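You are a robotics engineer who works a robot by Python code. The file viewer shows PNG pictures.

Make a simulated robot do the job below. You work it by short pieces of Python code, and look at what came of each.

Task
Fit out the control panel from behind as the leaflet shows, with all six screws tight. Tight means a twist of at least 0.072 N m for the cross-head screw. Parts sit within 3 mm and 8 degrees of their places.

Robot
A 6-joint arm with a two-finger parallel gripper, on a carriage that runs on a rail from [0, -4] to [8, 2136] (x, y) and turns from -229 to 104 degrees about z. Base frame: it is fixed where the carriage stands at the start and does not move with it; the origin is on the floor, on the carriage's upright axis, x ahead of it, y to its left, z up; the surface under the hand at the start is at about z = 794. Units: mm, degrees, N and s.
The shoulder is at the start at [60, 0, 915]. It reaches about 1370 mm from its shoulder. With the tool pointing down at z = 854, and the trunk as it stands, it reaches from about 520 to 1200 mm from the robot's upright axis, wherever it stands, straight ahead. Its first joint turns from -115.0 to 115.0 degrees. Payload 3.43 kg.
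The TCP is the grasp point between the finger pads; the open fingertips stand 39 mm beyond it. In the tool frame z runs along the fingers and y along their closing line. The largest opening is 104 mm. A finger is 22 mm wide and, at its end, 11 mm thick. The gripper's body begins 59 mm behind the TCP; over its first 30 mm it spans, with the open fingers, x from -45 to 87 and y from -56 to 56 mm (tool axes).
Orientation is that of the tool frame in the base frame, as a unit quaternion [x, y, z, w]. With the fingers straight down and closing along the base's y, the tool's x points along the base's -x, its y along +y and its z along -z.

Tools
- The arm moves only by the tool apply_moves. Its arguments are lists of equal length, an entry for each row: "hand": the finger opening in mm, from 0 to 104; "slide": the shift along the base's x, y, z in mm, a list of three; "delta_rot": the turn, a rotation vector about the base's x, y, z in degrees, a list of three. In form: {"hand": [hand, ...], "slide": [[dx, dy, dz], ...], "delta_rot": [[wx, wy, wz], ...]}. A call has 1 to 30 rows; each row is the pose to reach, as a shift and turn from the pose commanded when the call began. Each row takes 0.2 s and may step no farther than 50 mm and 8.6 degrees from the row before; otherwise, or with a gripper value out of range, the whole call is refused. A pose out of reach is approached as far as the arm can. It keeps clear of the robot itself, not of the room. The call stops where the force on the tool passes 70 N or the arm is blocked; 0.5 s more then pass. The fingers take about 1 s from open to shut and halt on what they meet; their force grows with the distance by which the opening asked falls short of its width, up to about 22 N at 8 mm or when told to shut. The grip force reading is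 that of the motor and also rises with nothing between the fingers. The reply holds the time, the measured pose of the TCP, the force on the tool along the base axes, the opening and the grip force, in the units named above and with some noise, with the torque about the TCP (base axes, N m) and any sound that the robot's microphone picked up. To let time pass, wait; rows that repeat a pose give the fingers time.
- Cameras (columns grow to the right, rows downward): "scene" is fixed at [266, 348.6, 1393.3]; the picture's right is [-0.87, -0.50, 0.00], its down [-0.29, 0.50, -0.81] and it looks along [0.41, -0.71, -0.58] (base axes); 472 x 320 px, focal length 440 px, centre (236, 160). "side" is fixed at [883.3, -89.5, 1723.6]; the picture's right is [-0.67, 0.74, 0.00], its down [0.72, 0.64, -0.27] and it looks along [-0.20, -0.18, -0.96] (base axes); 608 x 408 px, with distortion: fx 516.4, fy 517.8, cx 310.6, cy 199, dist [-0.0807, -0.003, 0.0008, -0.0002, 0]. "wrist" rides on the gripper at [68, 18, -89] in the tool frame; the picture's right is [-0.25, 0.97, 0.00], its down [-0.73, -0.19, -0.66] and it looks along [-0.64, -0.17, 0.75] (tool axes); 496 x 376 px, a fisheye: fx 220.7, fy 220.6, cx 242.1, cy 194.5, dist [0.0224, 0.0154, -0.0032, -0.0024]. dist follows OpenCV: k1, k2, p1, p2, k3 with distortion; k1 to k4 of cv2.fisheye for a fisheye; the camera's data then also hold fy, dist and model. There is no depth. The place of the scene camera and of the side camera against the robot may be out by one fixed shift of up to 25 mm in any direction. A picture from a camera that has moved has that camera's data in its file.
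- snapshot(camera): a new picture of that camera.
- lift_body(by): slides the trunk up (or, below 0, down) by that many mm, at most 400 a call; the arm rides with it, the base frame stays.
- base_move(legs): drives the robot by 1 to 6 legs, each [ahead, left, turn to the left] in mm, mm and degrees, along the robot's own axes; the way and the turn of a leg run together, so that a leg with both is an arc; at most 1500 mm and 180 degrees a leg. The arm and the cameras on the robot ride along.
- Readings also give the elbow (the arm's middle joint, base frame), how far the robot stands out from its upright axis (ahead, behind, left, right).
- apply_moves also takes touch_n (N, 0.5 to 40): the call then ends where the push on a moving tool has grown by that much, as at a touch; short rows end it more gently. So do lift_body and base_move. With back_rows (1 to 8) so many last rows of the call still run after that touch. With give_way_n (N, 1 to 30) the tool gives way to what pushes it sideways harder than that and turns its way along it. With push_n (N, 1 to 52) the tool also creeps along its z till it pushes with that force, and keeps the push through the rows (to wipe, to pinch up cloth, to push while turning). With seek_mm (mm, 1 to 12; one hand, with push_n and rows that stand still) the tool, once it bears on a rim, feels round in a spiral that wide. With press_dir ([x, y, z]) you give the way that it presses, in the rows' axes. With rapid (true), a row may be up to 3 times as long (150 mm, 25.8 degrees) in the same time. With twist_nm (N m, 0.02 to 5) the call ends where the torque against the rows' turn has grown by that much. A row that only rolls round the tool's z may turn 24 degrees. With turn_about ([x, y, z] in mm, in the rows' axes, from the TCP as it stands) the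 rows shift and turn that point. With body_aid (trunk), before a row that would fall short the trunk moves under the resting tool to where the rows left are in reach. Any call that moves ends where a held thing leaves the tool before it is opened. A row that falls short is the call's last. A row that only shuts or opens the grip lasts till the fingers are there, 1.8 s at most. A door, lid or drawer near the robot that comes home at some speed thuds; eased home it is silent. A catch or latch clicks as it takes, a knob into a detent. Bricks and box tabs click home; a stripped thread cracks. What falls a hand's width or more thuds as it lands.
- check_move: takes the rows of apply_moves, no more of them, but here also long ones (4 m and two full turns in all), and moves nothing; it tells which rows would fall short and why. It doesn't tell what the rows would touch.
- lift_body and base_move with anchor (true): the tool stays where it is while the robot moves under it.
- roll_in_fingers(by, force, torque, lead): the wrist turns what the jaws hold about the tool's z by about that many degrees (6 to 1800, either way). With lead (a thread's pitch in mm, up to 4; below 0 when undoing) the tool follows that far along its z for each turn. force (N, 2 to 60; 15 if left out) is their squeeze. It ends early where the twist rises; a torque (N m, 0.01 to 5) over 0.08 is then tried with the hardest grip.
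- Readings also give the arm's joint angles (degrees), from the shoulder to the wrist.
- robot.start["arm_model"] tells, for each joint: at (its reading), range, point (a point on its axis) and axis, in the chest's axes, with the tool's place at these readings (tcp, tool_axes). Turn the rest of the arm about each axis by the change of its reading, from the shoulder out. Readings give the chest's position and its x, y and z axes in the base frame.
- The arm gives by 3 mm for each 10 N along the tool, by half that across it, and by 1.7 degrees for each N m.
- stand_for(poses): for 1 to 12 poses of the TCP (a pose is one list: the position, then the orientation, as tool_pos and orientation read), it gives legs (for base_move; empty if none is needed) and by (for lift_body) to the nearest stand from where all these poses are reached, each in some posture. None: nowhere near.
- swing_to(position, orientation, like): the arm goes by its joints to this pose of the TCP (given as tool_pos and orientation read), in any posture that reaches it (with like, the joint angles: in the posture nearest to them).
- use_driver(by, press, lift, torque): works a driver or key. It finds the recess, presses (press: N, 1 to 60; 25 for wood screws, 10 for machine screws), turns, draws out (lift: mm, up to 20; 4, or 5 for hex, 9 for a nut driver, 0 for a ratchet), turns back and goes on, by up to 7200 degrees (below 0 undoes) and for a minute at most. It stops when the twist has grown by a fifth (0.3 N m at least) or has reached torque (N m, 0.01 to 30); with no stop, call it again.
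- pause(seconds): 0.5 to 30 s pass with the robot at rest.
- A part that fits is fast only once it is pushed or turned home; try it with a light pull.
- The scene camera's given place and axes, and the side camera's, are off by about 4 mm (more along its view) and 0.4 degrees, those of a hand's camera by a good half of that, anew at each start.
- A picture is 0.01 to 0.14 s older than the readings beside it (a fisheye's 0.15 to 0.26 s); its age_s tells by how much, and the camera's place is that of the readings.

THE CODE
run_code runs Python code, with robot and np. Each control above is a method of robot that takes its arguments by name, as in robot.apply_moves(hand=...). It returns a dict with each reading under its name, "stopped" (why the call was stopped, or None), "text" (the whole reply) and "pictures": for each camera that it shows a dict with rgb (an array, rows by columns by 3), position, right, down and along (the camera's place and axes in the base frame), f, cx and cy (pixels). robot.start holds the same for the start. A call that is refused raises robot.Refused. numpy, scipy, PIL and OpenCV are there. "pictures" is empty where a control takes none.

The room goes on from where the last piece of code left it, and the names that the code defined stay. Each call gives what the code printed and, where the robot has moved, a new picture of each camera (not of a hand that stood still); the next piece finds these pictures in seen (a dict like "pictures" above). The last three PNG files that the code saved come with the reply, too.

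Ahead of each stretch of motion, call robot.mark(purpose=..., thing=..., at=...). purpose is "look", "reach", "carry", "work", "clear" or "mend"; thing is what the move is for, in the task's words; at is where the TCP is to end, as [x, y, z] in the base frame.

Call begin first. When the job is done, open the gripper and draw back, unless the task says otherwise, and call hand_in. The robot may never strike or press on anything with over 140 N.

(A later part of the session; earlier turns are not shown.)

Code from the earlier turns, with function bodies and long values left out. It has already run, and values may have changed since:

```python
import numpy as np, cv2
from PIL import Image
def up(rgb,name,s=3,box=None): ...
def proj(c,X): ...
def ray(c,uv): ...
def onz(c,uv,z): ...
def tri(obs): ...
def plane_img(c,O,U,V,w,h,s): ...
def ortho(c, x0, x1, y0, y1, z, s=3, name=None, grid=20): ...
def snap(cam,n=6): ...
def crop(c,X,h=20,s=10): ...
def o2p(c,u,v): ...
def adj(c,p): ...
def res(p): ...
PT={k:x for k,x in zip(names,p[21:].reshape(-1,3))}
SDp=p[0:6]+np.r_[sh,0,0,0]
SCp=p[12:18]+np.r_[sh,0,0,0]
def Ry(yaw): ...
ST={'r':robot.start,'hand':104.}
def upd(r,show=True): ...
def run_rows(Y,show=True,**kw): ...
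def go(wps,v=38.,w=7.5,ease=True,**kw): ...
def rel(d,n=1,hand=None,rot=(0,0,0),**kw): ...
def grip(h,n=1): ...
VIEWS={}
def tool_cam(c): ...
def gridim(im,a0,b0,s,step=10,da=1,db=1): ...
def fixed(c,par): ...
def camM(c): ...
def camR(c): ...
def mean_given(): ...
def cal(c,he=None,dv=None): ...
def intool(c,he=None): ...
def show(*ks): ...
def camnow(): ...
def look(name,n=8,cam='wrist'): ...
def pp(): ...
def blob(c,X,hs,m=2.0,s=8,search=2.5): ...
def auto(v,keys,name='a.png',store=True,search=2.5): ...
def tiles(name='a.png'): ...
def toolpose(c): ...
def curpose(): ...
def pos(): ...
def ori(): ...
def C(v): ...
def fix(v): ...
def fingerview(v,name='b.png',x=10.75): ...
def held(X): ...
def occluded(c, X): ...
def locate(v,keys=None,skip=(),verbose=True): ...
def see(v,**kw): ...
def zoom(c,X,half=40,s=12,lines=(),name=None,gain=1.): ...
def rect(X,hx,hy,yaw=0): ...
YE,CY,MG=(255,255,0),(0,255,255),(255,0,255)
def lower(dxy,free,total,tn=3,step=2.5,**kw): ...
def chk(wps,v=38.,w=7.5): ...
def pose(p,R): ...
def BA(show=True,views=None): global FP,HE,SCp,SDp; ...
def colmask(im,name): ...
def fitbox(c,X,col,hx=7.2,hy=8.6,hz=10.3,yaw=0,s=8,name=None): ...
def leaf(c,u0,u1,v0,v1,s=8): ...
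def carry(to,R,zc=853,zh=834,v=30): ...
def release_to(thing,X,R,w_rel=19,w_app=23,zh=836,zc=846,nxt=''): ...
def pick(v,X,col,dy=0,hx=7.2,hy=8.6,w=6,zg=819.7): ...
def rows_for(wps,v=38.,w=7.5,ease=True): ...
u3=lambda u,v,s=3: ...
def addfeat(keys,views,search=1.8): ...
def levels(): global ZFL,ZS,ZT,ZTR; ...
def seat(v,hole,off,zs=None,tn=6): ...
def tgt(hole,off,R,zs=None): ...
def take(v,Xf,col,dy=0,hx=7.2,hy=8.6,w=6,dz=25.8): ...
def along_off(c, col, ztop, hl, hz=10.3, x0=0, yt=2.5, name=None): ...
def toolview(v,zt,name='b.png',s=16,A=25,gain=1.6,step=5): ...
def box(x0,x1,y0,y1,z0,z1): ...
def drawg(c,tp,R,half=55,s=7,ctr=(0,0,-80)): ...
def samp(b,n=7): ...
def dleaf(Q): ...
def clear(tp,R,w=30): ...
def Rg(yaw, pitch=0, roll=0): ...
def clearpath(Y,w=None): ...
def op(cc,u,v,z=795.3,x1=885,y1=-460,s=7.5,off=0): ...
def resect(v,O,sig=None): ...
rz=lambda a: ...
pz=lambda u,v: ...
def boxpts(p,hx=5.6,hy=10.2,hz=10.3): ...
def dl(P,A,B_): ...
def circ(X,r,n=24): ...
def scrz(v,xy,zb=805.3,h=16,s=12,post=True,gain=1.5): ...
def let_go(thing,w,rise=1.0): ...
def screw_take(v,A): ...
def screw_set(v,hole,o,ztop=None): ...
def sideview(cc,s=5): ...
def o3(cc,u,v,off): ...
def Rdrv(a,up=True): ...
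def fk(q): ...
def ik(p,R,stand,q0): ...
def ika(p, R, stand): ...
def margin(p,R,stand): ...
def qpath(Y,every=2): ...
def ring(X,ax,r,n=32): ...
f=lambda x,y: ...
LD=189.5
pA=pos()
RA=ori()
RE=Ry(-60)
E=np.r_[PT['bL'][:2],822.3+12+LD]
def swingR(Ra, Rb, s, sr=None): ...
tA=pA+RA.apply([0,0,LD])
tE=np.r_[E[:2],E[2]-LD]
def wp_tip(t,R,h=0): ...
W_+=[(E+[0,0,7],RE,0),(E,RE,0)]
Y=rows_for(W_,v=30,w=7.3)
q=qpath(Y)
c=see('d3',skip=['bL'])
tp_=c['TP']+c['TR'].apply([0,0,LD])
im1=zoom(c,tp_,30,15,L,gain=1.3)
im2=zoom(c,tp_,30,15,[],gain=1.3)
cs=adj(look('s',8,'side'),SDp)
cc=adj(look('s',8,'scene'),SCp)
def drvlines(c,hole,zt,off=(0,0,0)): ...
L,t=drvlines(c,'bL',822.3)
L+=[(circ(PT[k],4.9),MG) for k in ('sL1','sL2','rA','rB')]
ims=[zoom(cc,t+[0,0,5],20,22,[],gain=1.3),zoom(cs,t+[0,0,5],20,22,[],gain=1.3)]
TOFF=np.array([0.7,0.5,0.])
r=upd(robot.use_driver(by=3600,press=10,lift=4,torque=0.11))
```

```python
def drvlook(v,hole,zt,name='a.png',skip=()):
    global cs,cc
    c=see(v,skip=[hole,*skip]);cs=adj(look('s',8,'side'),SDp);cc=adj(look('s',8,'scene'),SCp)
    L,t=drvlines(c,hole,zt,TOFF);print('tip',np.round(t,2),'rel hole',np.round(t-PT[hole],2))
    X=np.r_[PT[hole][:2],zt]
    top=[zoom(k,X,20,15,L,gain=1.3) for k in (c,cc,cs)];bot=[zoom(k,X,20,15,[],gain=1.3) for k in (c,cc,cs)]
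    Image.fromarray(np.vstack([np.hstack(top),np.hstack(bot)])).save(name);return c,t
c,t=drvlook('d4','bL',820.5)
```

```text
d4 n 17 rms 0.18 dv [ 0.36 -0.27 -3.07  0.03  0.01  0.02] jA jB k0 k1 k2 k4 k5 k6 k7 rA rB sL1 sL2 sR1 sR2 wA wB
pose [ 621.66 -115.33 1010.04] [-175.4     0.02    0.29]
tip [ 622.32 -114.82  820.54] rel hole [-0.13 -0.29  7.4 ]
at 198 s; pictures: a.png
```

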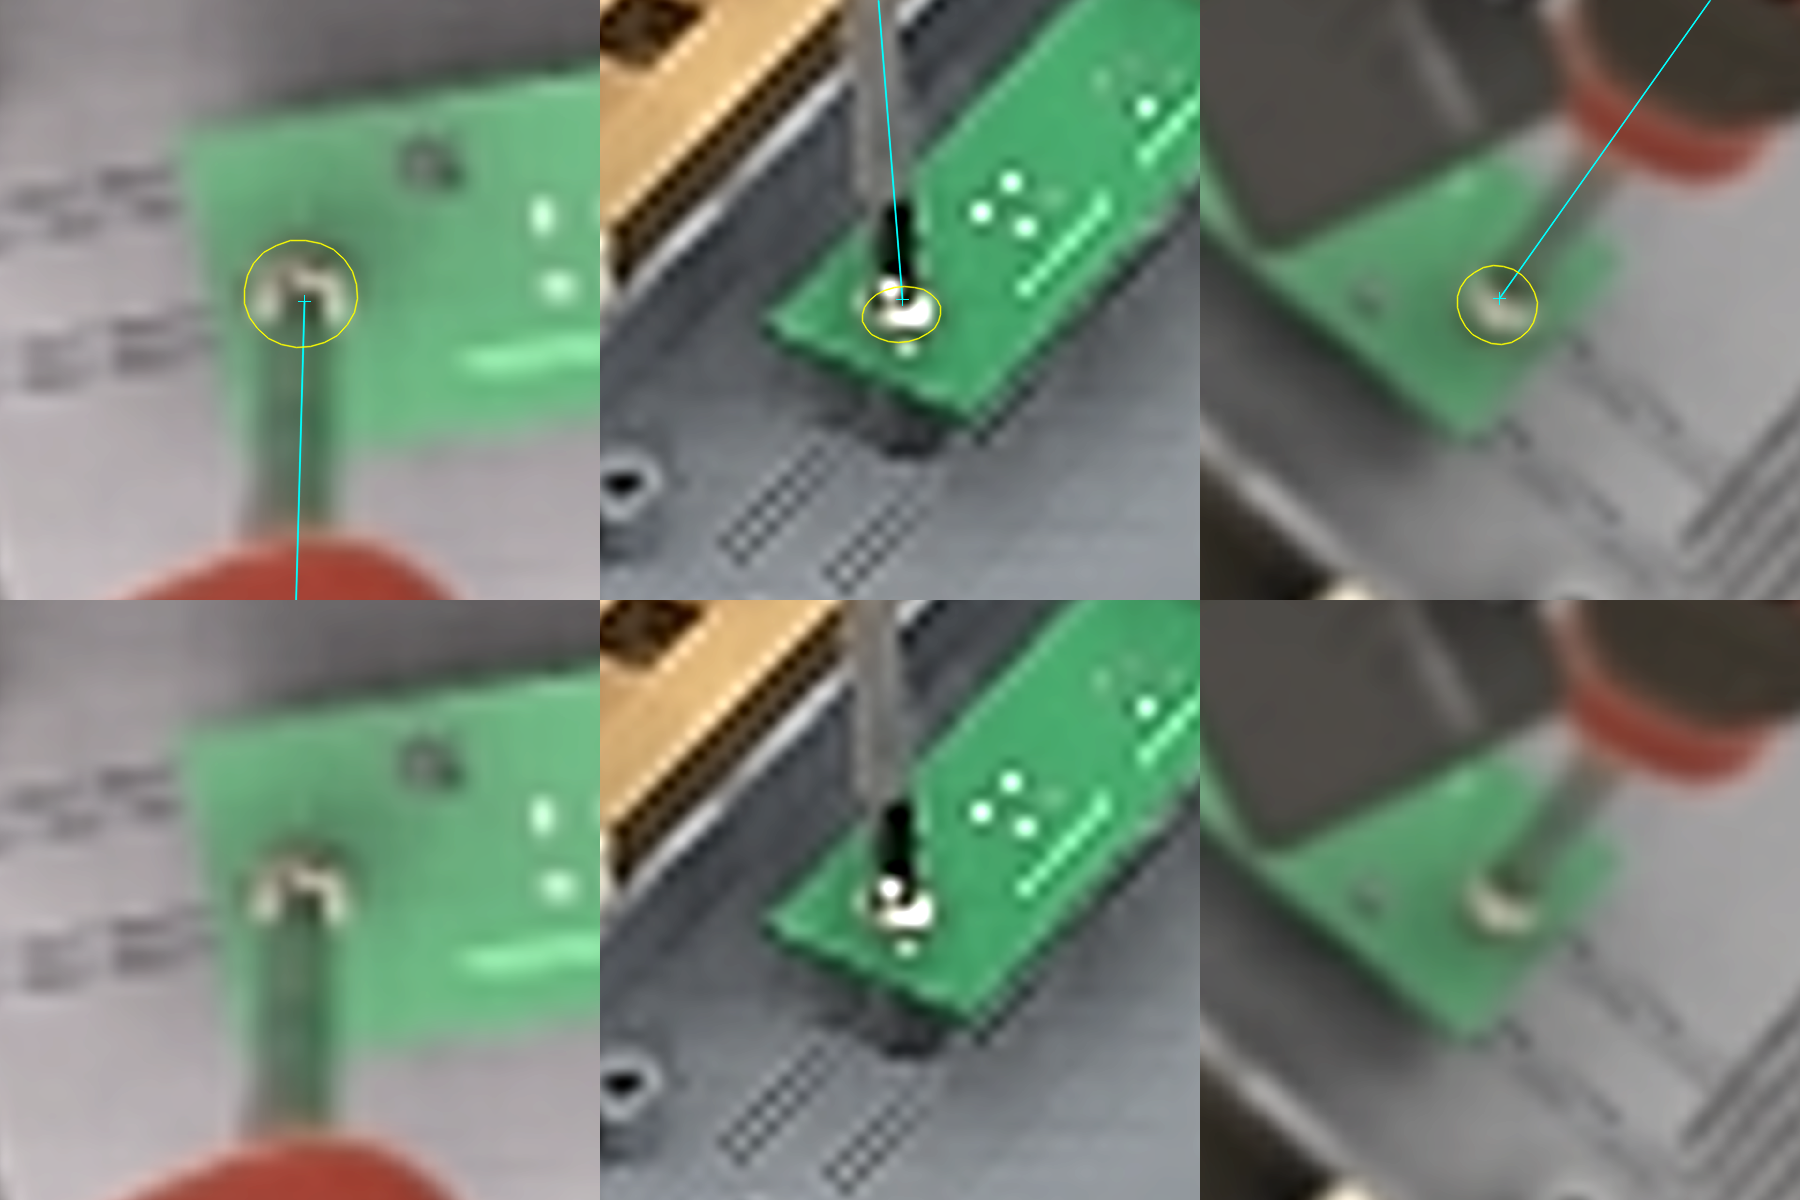

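```python
ST['r'].pop('fix',None)
r=upd(robot.use_driver(by=3600,press=10,lift=4,torque=0.11))
print(r['joint angles'])
c,t=drvlook('d5','bL',820.)
```

```text
t 244.8 pos [621.5, -112.2, 1010.2] ypr [-155.51    0.18   -0.27] F [-0.1, -0.1, -0.4] M [-0.01, 0.0, -0.01] w 33.8 gf 21.9 stop: None
    {'turned': 913.0}
[0.7, 32.4, 0.0, 95.7, -0.4, 52.0, 112.1]
d5 n 18 rms 0.17 dv [ 0.55 -1.54 -1.9  -0.03  0.   -0.09] jA jB k0 k1 k2 k3 k4 k5 k6 k7 rB sL1 sL2 sR2 t1 t2 wA wB
pose [ 621.69 -114.21 1008.82] [-155.66    0.23   -0.28]
tip [ 621.78 -115.31  819.32] rel hole [-0.68 -0.78  6.18]
at 245 s; pictures: scene, wrist, side, a.png
```

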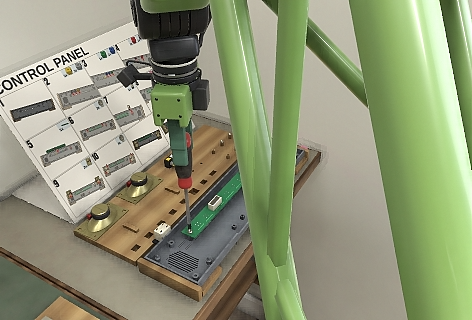

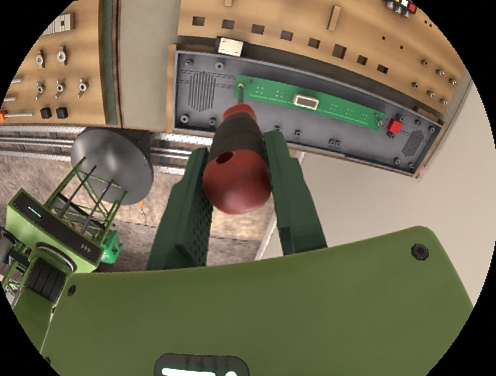

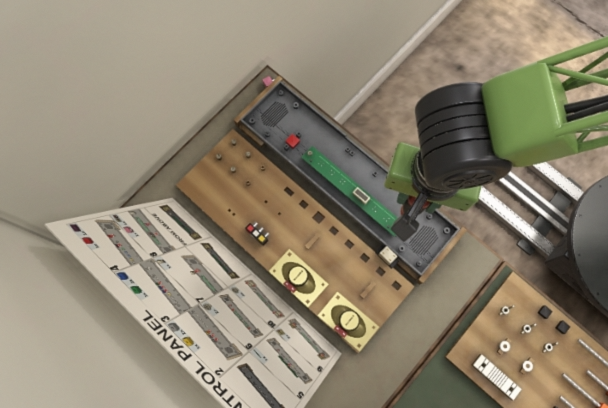

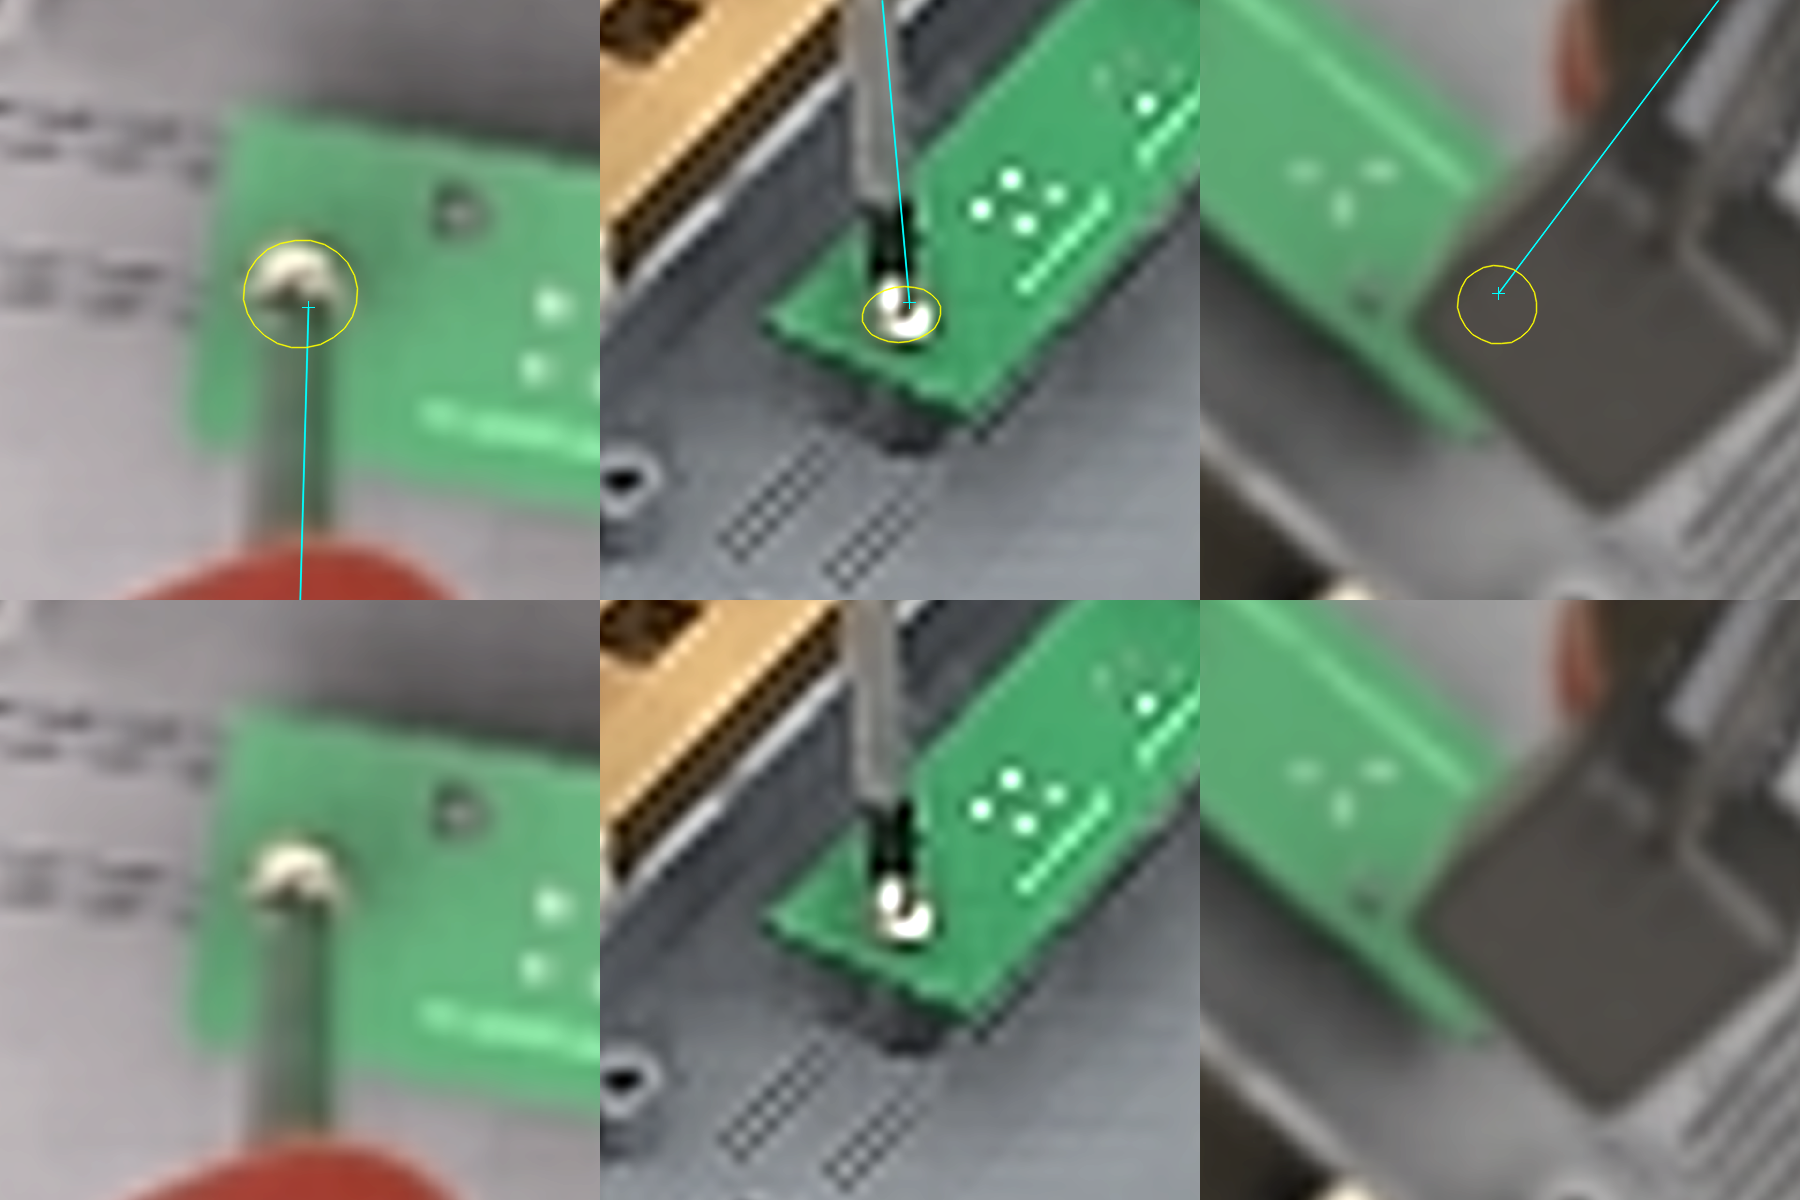

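```python
print(r['text']);print([k for k in r])
```

```text
t: 244.8
tool_pos: [621.5, -112.2, 1010.2]
orientation: [0.977, 0.212, -0.002, 0.002]
wrist_force: [-0.1, -0.1, -0.4]
moment: [-0.01, 0.0, -0.01]
grip_width: 33.8
gripper_force: 21.9
joint angles: [0.7, 32.4, 0.0, 95.7, -0.4, 52.0, 112.1]
elbow: [338.4, 156.1, 1474.1]
trunk travel left (down, up): [-530.0, 460.0]
robot x, y, heading: [-1.4, 478.8, -43.2]
stands out: [926.0, 1382.0, 1472.0, 616.0]
chest position: [2.9, 481.9, 914.5]
chest axes: [[0.73, -0.6835, 0.0001], [0.6835, 0.73, 0.0], [-0.0001, 0.0001, 1.0]]
turned: 913.0
['stopped', 'text', 't', 'tool_pos', 'orientation', 'wrist_force', 'moment', 'grip_width', 'gripper_force', 'joint angles', 'elbow', 'trunk travel left (down, up)', 'robot x, y, heading', 'stands out', 'chest position', 'chest axes', 'turned', 'pictures', 'fix']
at 245 s; pictures: none, as the robot has not moved
```

```python
r=upd(robot.use_driver(by=3600,press=10,lift=4,torque=0.11))
print(r['joint angles'])
c,t=drvlook('d6','bL',818.6)
```

```text
t 251.7 pos [621.6, -112.5, 1006.0] ypr [ 8.71 -0.96 -0.5 ] F [-0.2, -0.5, 1.4] M [0.06, 0.01, 0.02] w 33.8 gf 22.5 stop: the twist has grown
    {'turned': 7.0}
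[0.8, 32.3, 0.0, 96.7, 0.3, 49.9, -52.8]
d6 n 17 rms 0.18 dv [ 0.51 -0.98 -0.41  0.27  0.14 -2.11] jA jB k4 k5 k6 k7 rA rB sL1 sL2 sR2 t1 t2 t3 t4 wA wB
pose [ 621.88 -113.44 1005.14] [ 6.52 -0.79 -0.32]
tip [ 623.75 -114.09  815.65] rel hole [1.3  0.44 2.51]
at 252 s; pictures: scene, wrist, side, a.png
```

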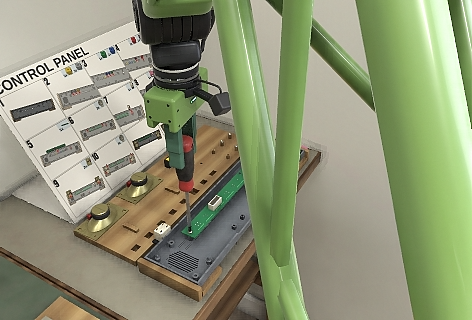

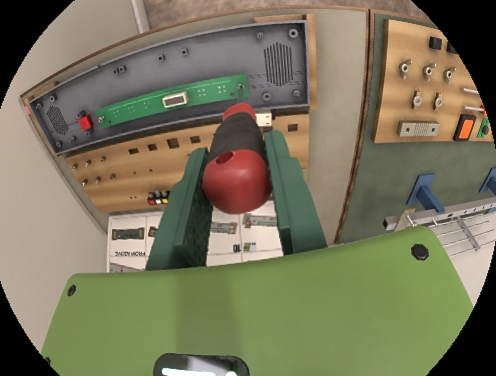

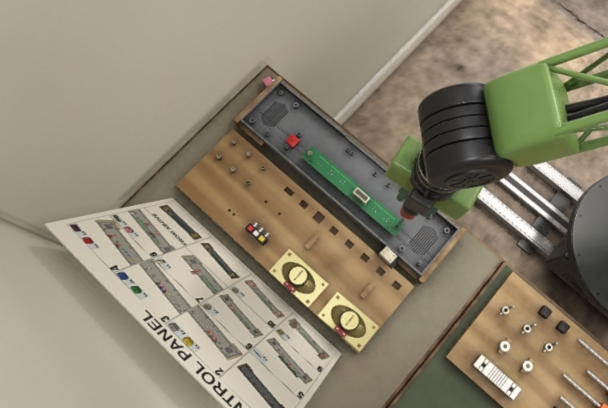

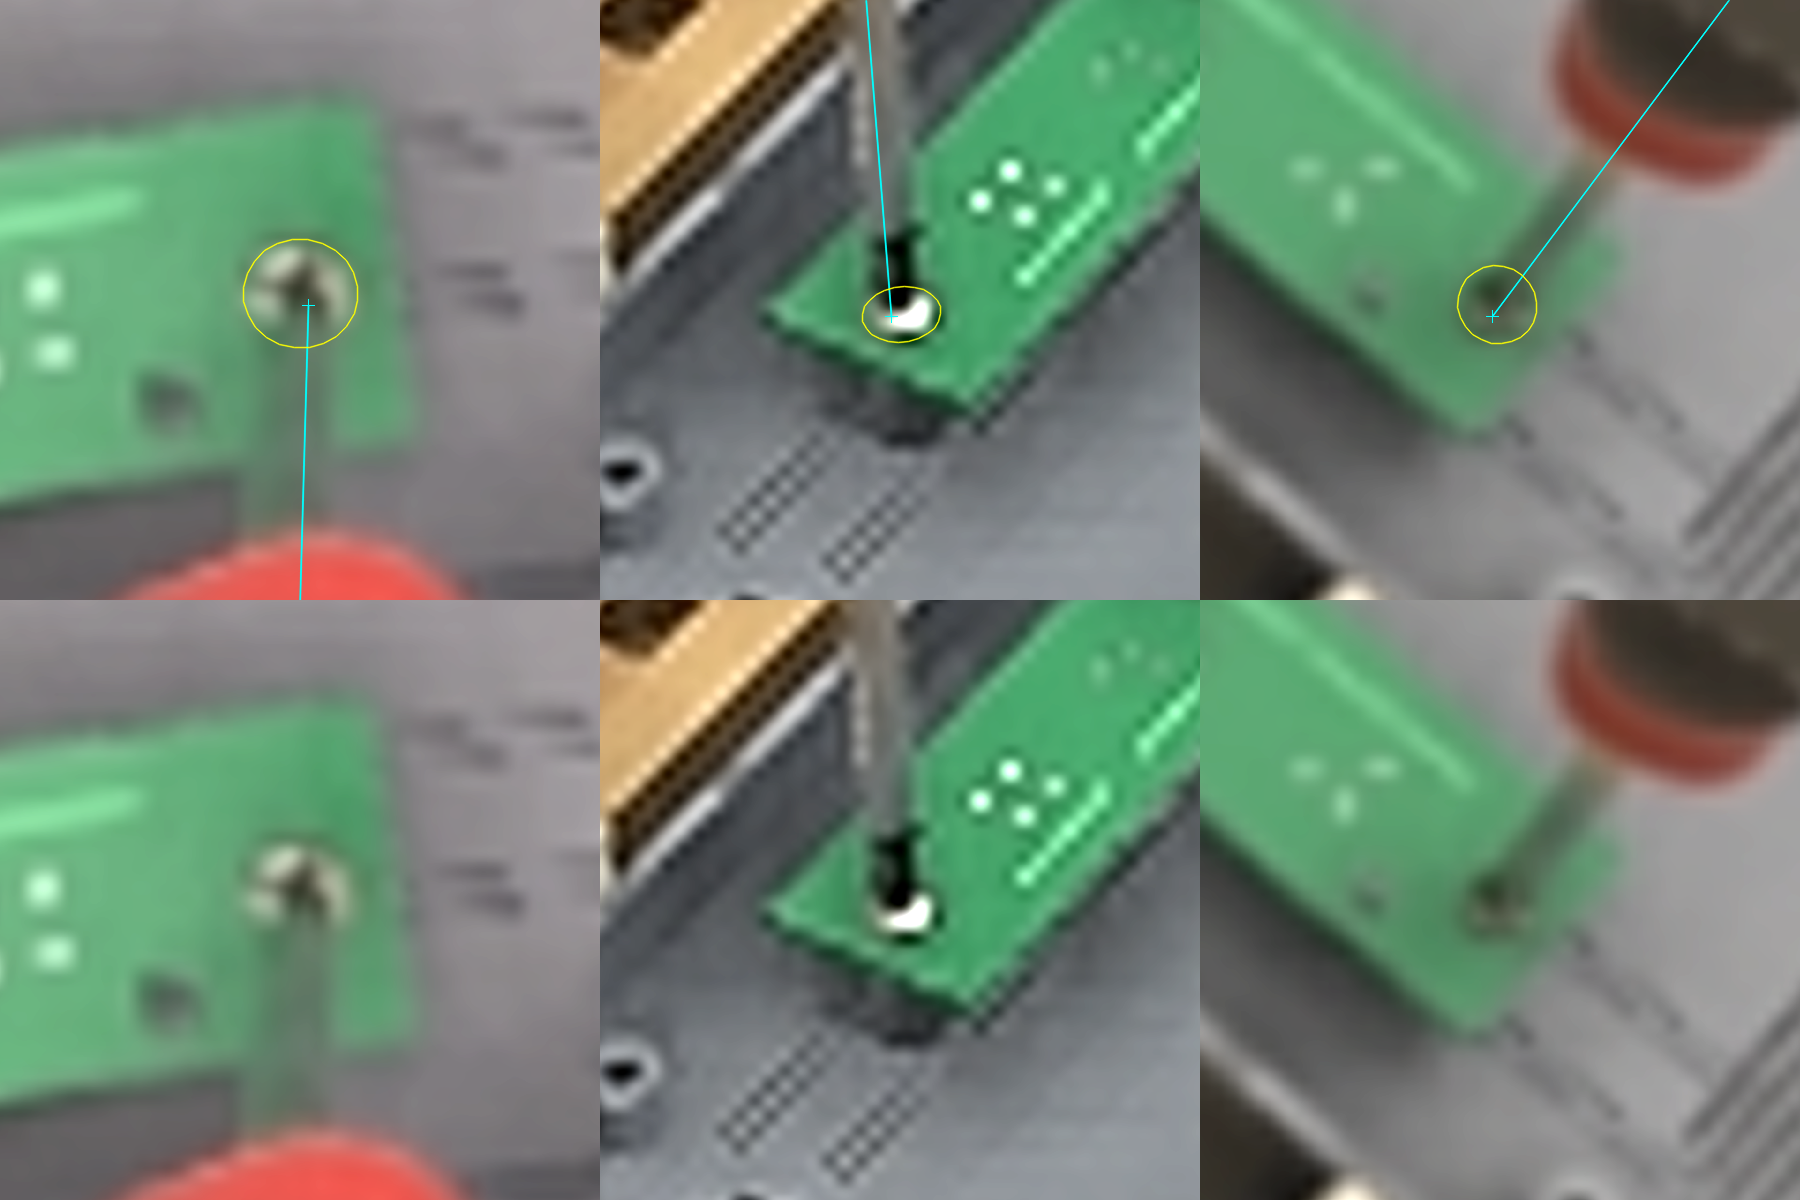

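```python
zt=ori().apply([0,0,1])
Y=[np.r_[0,0,0,zt*a,0] for a in (0,0,0,0,0,1,2,3,4,5,6,7,8,9,10,11,12)]
r=run_rows(Y,push_n=9,twist_nm=0.09)
print(r['text'])
s=robot.snapshot(camera='wrist');print({k:v for k,v in s.items() if k!='pictures'})
```

```text
t 256.7 pos [622.5, -113.5, 1005.0] ypr [-0.35 -0.92 -0.23] F [0.1, 0.6, -0.9] M [-0.04, -0.01, 0.1] w 33.8 gf 21.6 stop: stopped in row 15: the torque grew by the amount asked; the commanded pose is now the measured one
    {"joints allow a turn about the tool's z of": [210.0, -120.0], 'stopped in row 15': 'the torque grew by the amount asked; the commanded pose is now the measured one'}
t: 256.7
tool_pos: [622.5, -113.5, 1005.0]
orientation: [0.003, 1.0, -0.002, 0.008]
wrist_force: [0.1, 0.6, -0.9]
moment: [-0.04, -0.01, 0.1]
grip_width: 33.8
gripper_force: 21.6
joint angles: [0.9, 32.4, 0.0, 96.5, 0.5, 50.2, -43.9]
elbow: [339.9, 157.7, 1474.4]
joints allow a turn about the tool's z of: [210.0, -120.0]
trunk travel left (down, up): [-530.0, 460.0]
robot x, y, heading: [-1.5, 478.7, -43.2]
stands out: [914.0, 1382.0, 1472.0, 616.0]
chest position: [2.8, 481.9, 914.3]
chest axes: [[0.7299, -0.6835, 0.0002], [0.6835, 0.7299, 0.0001], [-0.0002, 0.0001, 1.0]]
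stopped in row 15: the torque grew by the amount asked; the commanded pose is now the measured one
{'stopped': None, 'text': 'taken', 'taken': ''}
at 257 s; pictures: scene, wrist, side
```

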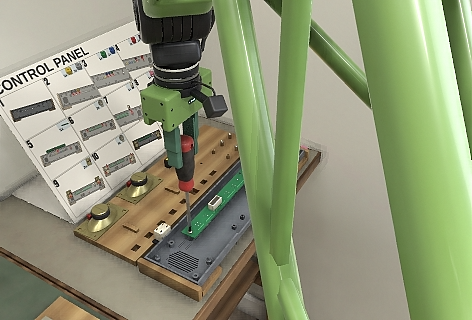

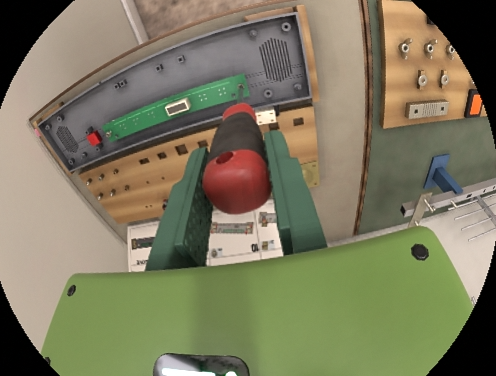

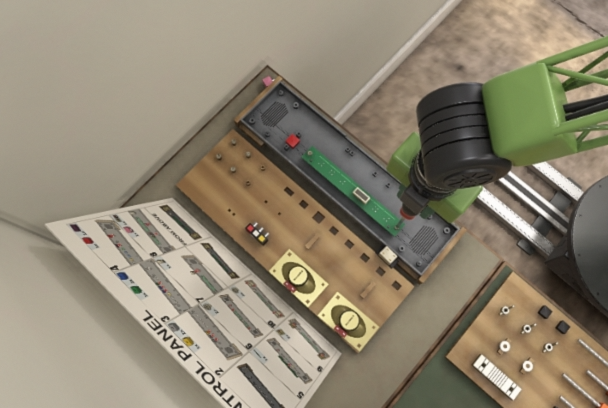

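```python
pA=pos();RE=Ry(-5)
E=np.r_[PT['bR'][:2]-RE.apply(TOFF*0.5)[:2],822.6+9+LD]
robot.mark(purpose='carry',thing='screwdriver to the right PCB screw',at=[float(x) for x in E])
W_=[(pA+[0,0,12],None,0),(pA+[0,-18,32],None,0),(E+[0,20,16],RE,0),(E+[0,0,5],RE,0),(E,RE,0)]
Y=rows_for(W_,v=30,w=7.3);qpath(Y)
print(np.round(pA+Y[:,:3]-[0,0,LD]))
r=run_rows(Y)
c,t=drvlook('d7','bR',822.6)
```

```text
min margin [ 16.6  50.   51.6 163.5  47.7 124.2] max step [1.3 2.  4.2 0.1 2.9 1. ] end [ 10.  44.  69.  -0.  67. -48.]
[[ 622. -114.  830.]
 [ 622. -135.  848.]
 [ 622. -159.  848.]
 [ 622. -188.  848.]
 [ 622. -218.  848.]
 [ 622. -248.  848.]
 [ 622. -278.  848.]
 [ 622. -306.  847.]
 [ 622. -322.  838.]
 [ 622. -323.  833.]
 [ 622. -323.  832.]
 [ 622. -323.  832.]
 [ 622. -323.  832.]]
t 259.4 pos [620.3, -324.3, 1019.9] ypr [-5.16 -0.01  0.11] F [-0.8, 0.0, -0.8] M [0.0, 0.02, 0.01] w 33.3 gf 22.2 stop: None
    {"joints allow a turn about the tool's z of": [220.0, -120.0]}
d7 n 16 rms 0.10 dv [ 0.25  0.07  0.74  0.06 -0.19 -0.02] jA jB k0 k1 k2 k3 k4 k5 k6 rA rB sL1 sR1 sR2 wA wB
pose [ 620.81 -323.72 1020.12] [-5.21 -0.22  0.19]
tip [ 620.88 -322.52  830.62] rel hole [-0.76 -0.21 17.27]
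at 259 s; pictures: scene, wrist, side, a.png
```

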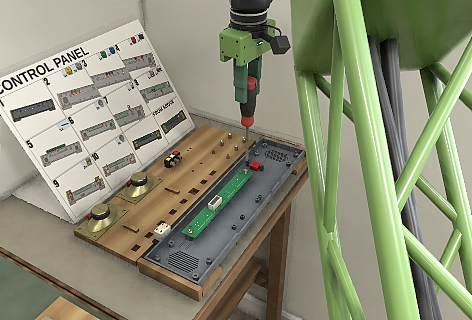

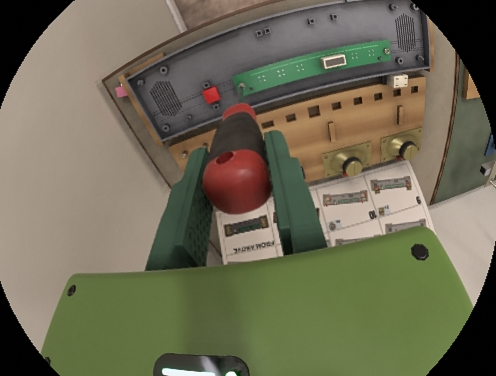

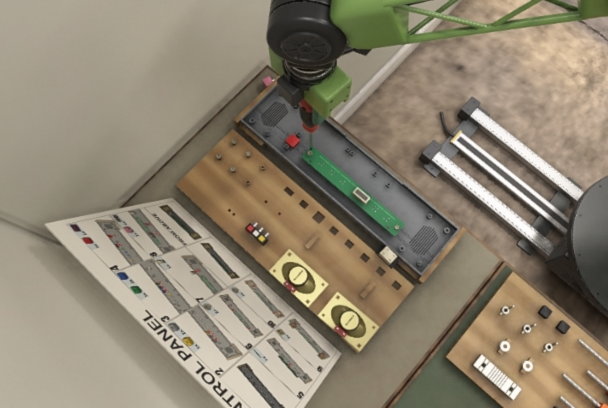

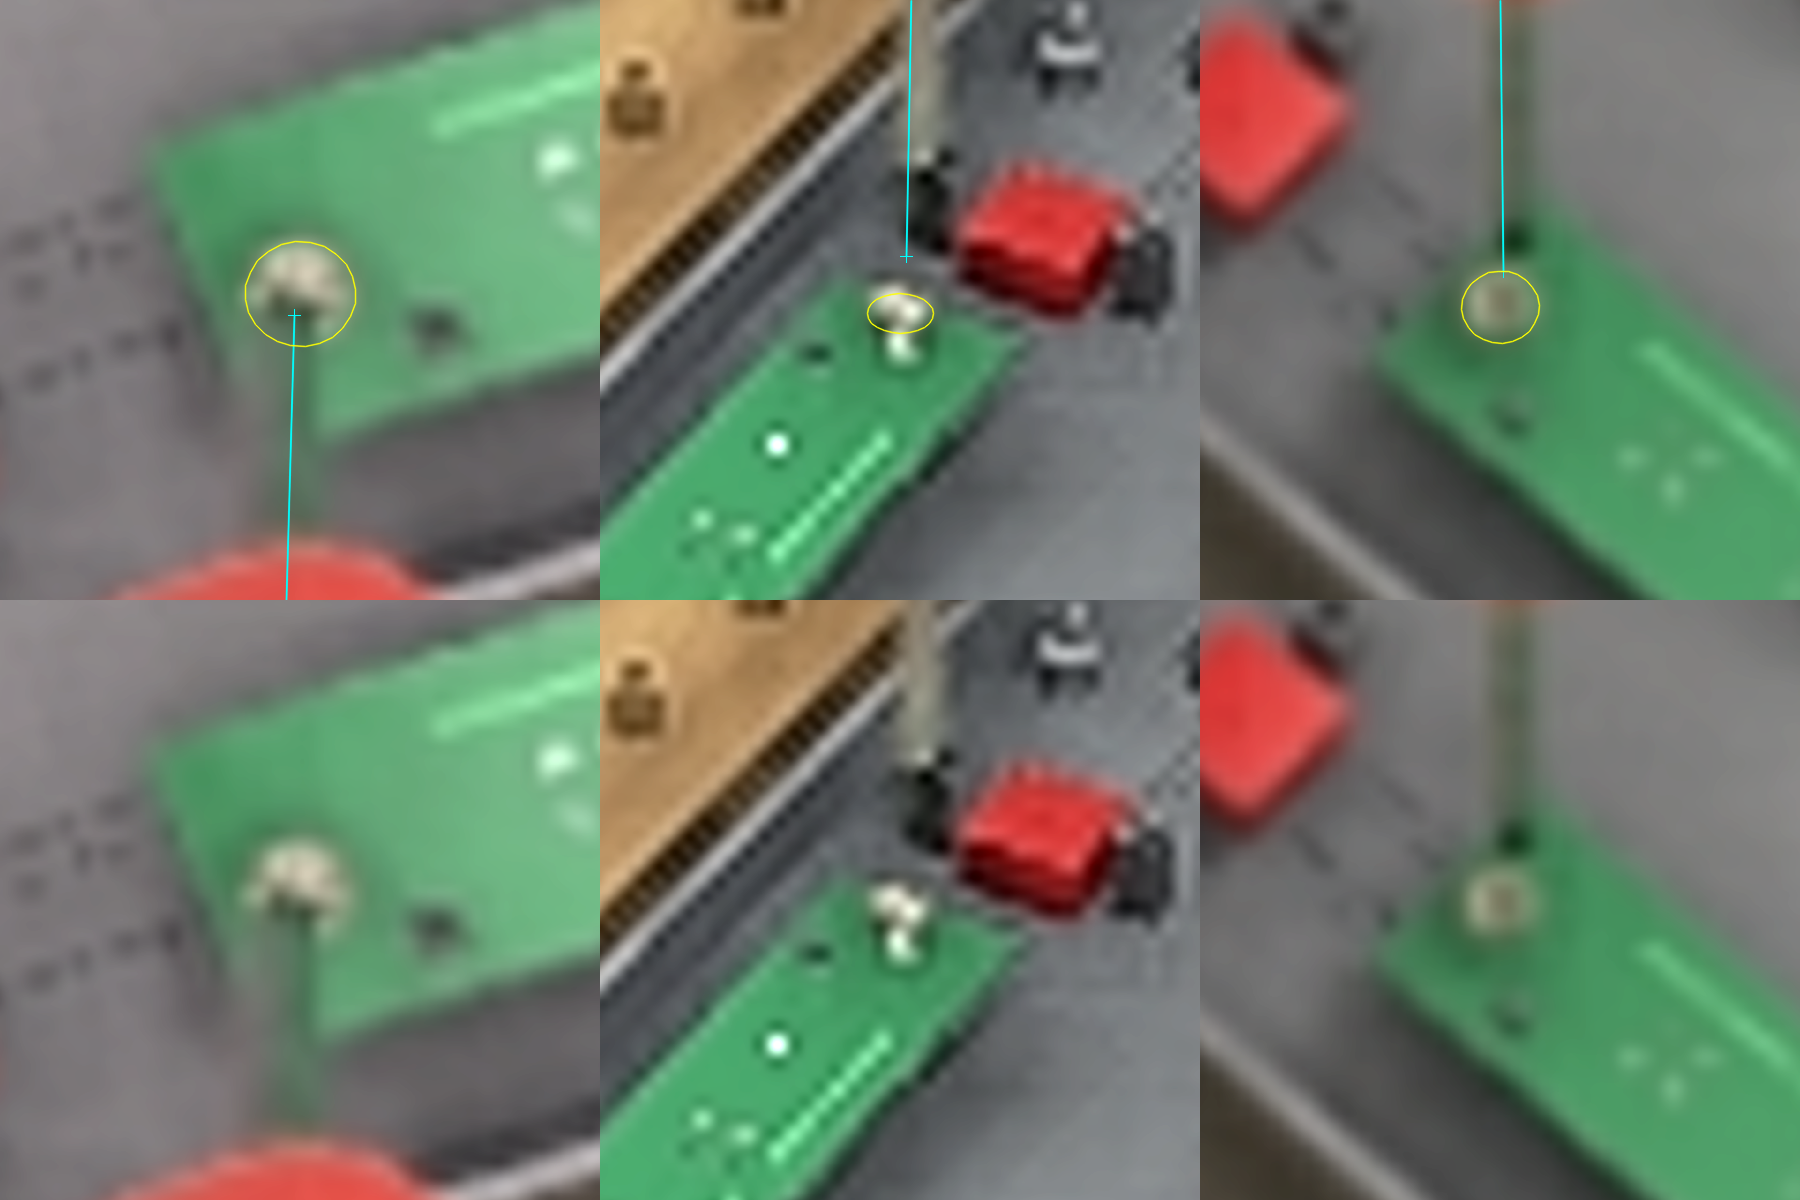

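```python
def crop(v,x0=190,y0=70,w=100,h=150,s=6,g=1.3):
    return np.clip(cv2.resize(VIEWS[v]['rgb'][y0:y0+h,x0:x0+w].astype(np.float32),None,fx=s,fy=s,interpolation=cv2.INTER_CUBIC)*g,0,255).astype(np.uint8)
im=np.hstack([crop(v) for v in ('d3','d6','d7')]).copy()
for y in range(0,900,100): cv2.line(im,(0,y),(1800,y),(255,255,0),1)
Image.fromarray(im).save('a.png')
L,t=drvlines(c,'bR',822.6,TOFF)
ims=[zoom(cc,t+[0,0,110],70,6.5,L+[([c['TP']+c['TR'].apply([0,0,z])],YE) for z in (-19,0,90)],gain=1.3),zoom(cs,t+[0,0,80],45,910/90,L,gain=1.3)]
Image.fromarray(np.hstack([i[:900,:900] for i in ims])).save('b.png')
```

```text
at 259 s; pictures: a.png, b.png
```

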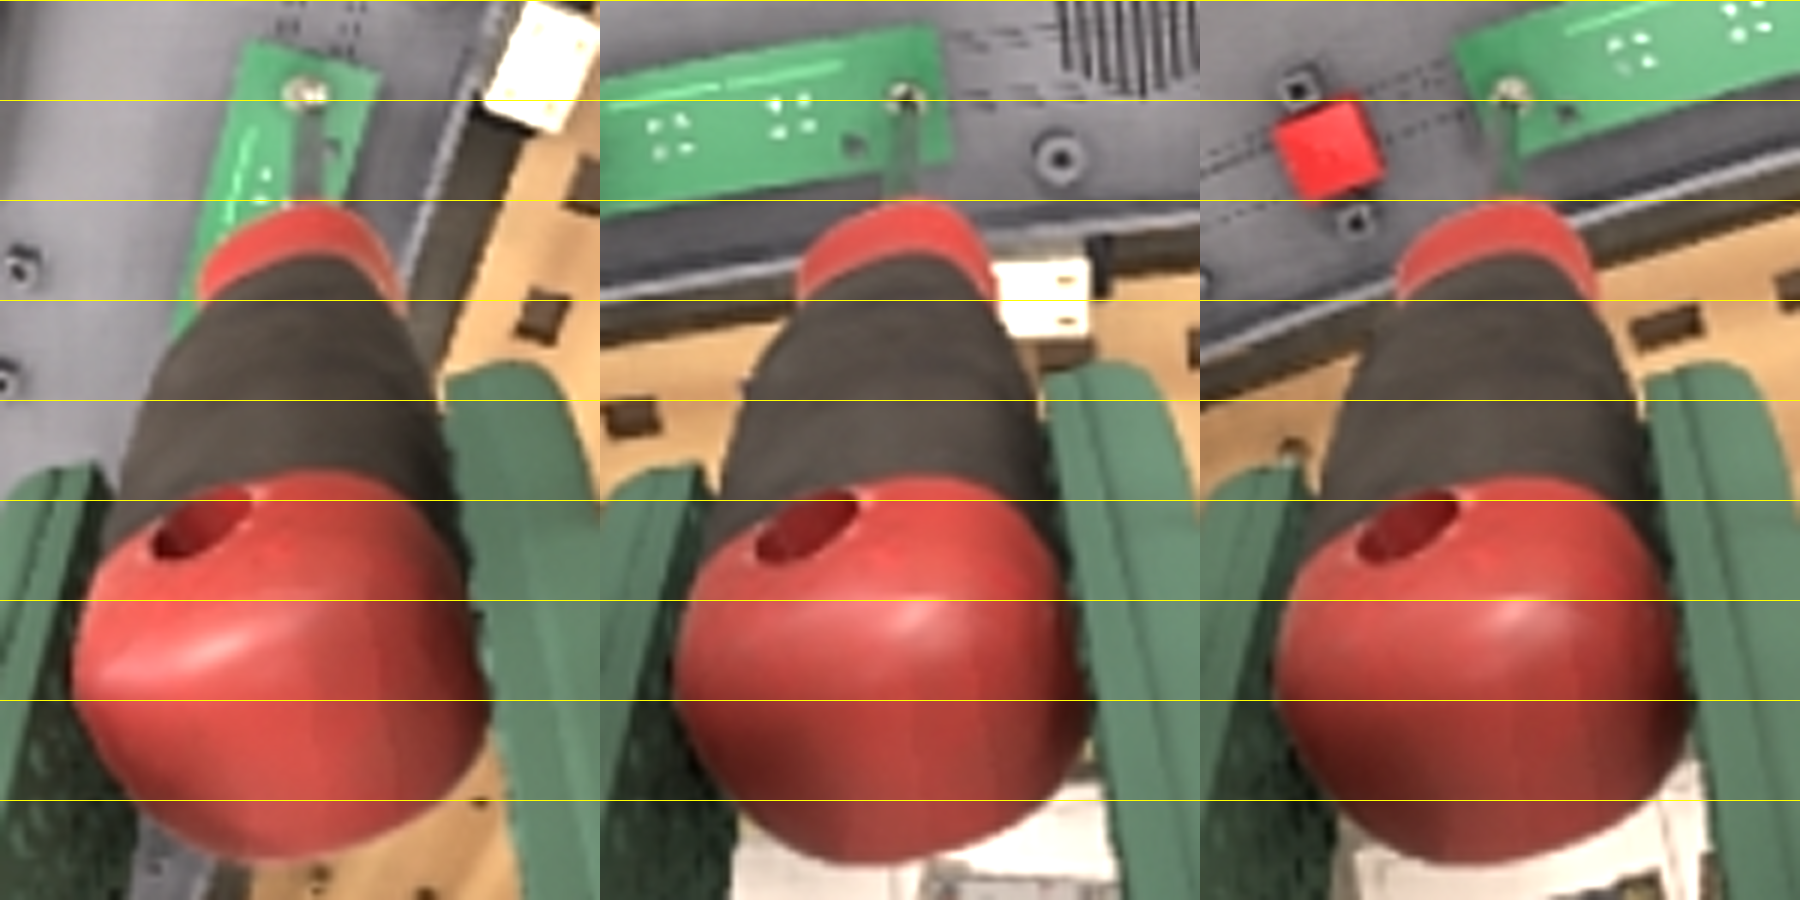

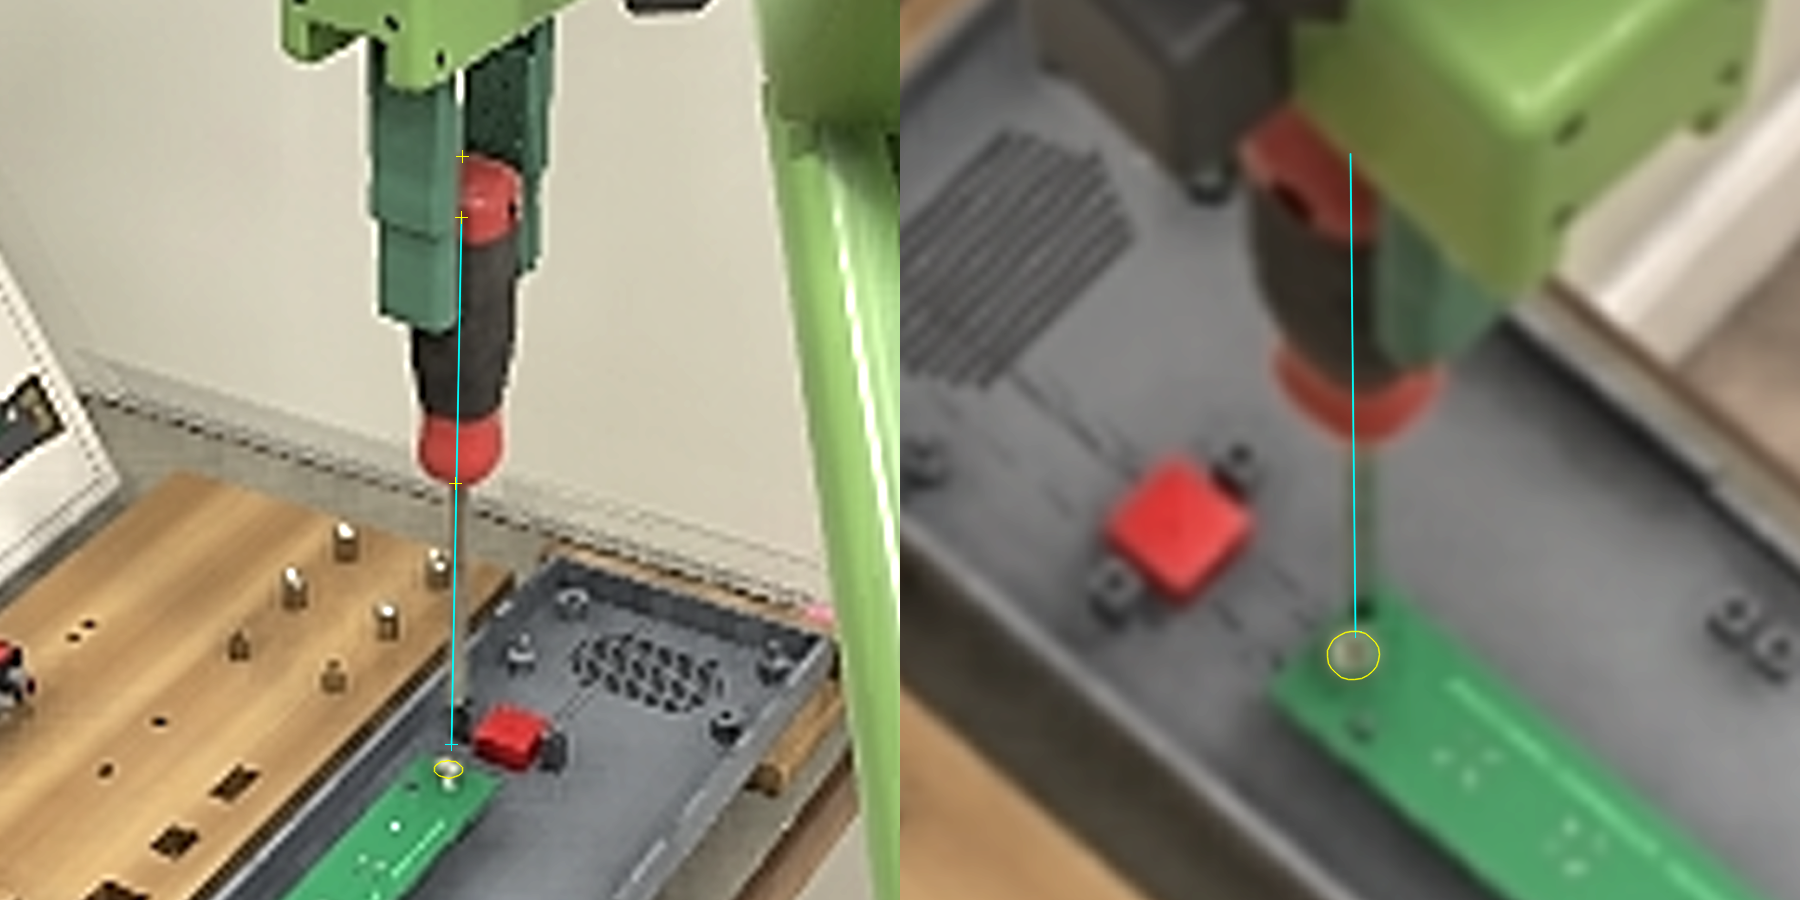

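```python
TOFF=np.array([2.6,0.5,0.])
robot.mark(purpose='work',thing='right PCB screw',at=[623.,-323.,1007.])
rel([2.6,0.1,-3],1)
r=upd(robot.use_driver(by=3600,press=10,lift=4,torque=0.11));print(r['joint angles'])
c,t=drvlook('d8','bR',821.)
```

```text
t 259.9 pos [622.9, -324.0, 1018.2] ypr [-5.16 -0.01  0.23] F [-0.3, 0.0, -0.6] M [0.02, -0.02, 0.04] w 33.3 gf 22.0 stop: None
    {"joints allow a turn about the tool's z of": [220.0, -120.0]}
t 321.2 pos [621.0, -319.6, 1012.2] ypr [-169.44    0.78   -0.3 ] F [0.2, 0.3, -0.8] M [-0.03, -0.01, 0.0] w 33.3 gf 21.3 stop: None
    {'turned': 840.0}
[9.7, 44.6, 0.0, 69.8, -0.8, 65.8, 117.2]
d8 n 18 rms 0.14 dv [ 0.1  -1.   -1.61 -0.04 -0.06 -0.07] jA jB k0 k1 k2 k3 k4 k5 k6 k7 rA rB sL1 sL2 sR1 sR2 wA wB
pose [ 620.88 -321.65 1010.18] [-169.65    0.72   -0.31]
tip [ 621.16 -322.72  820.67] rel hole [-0.48 -0.41  7.32]
at 321 s; pictures: scene, wrist, side, a.png
```

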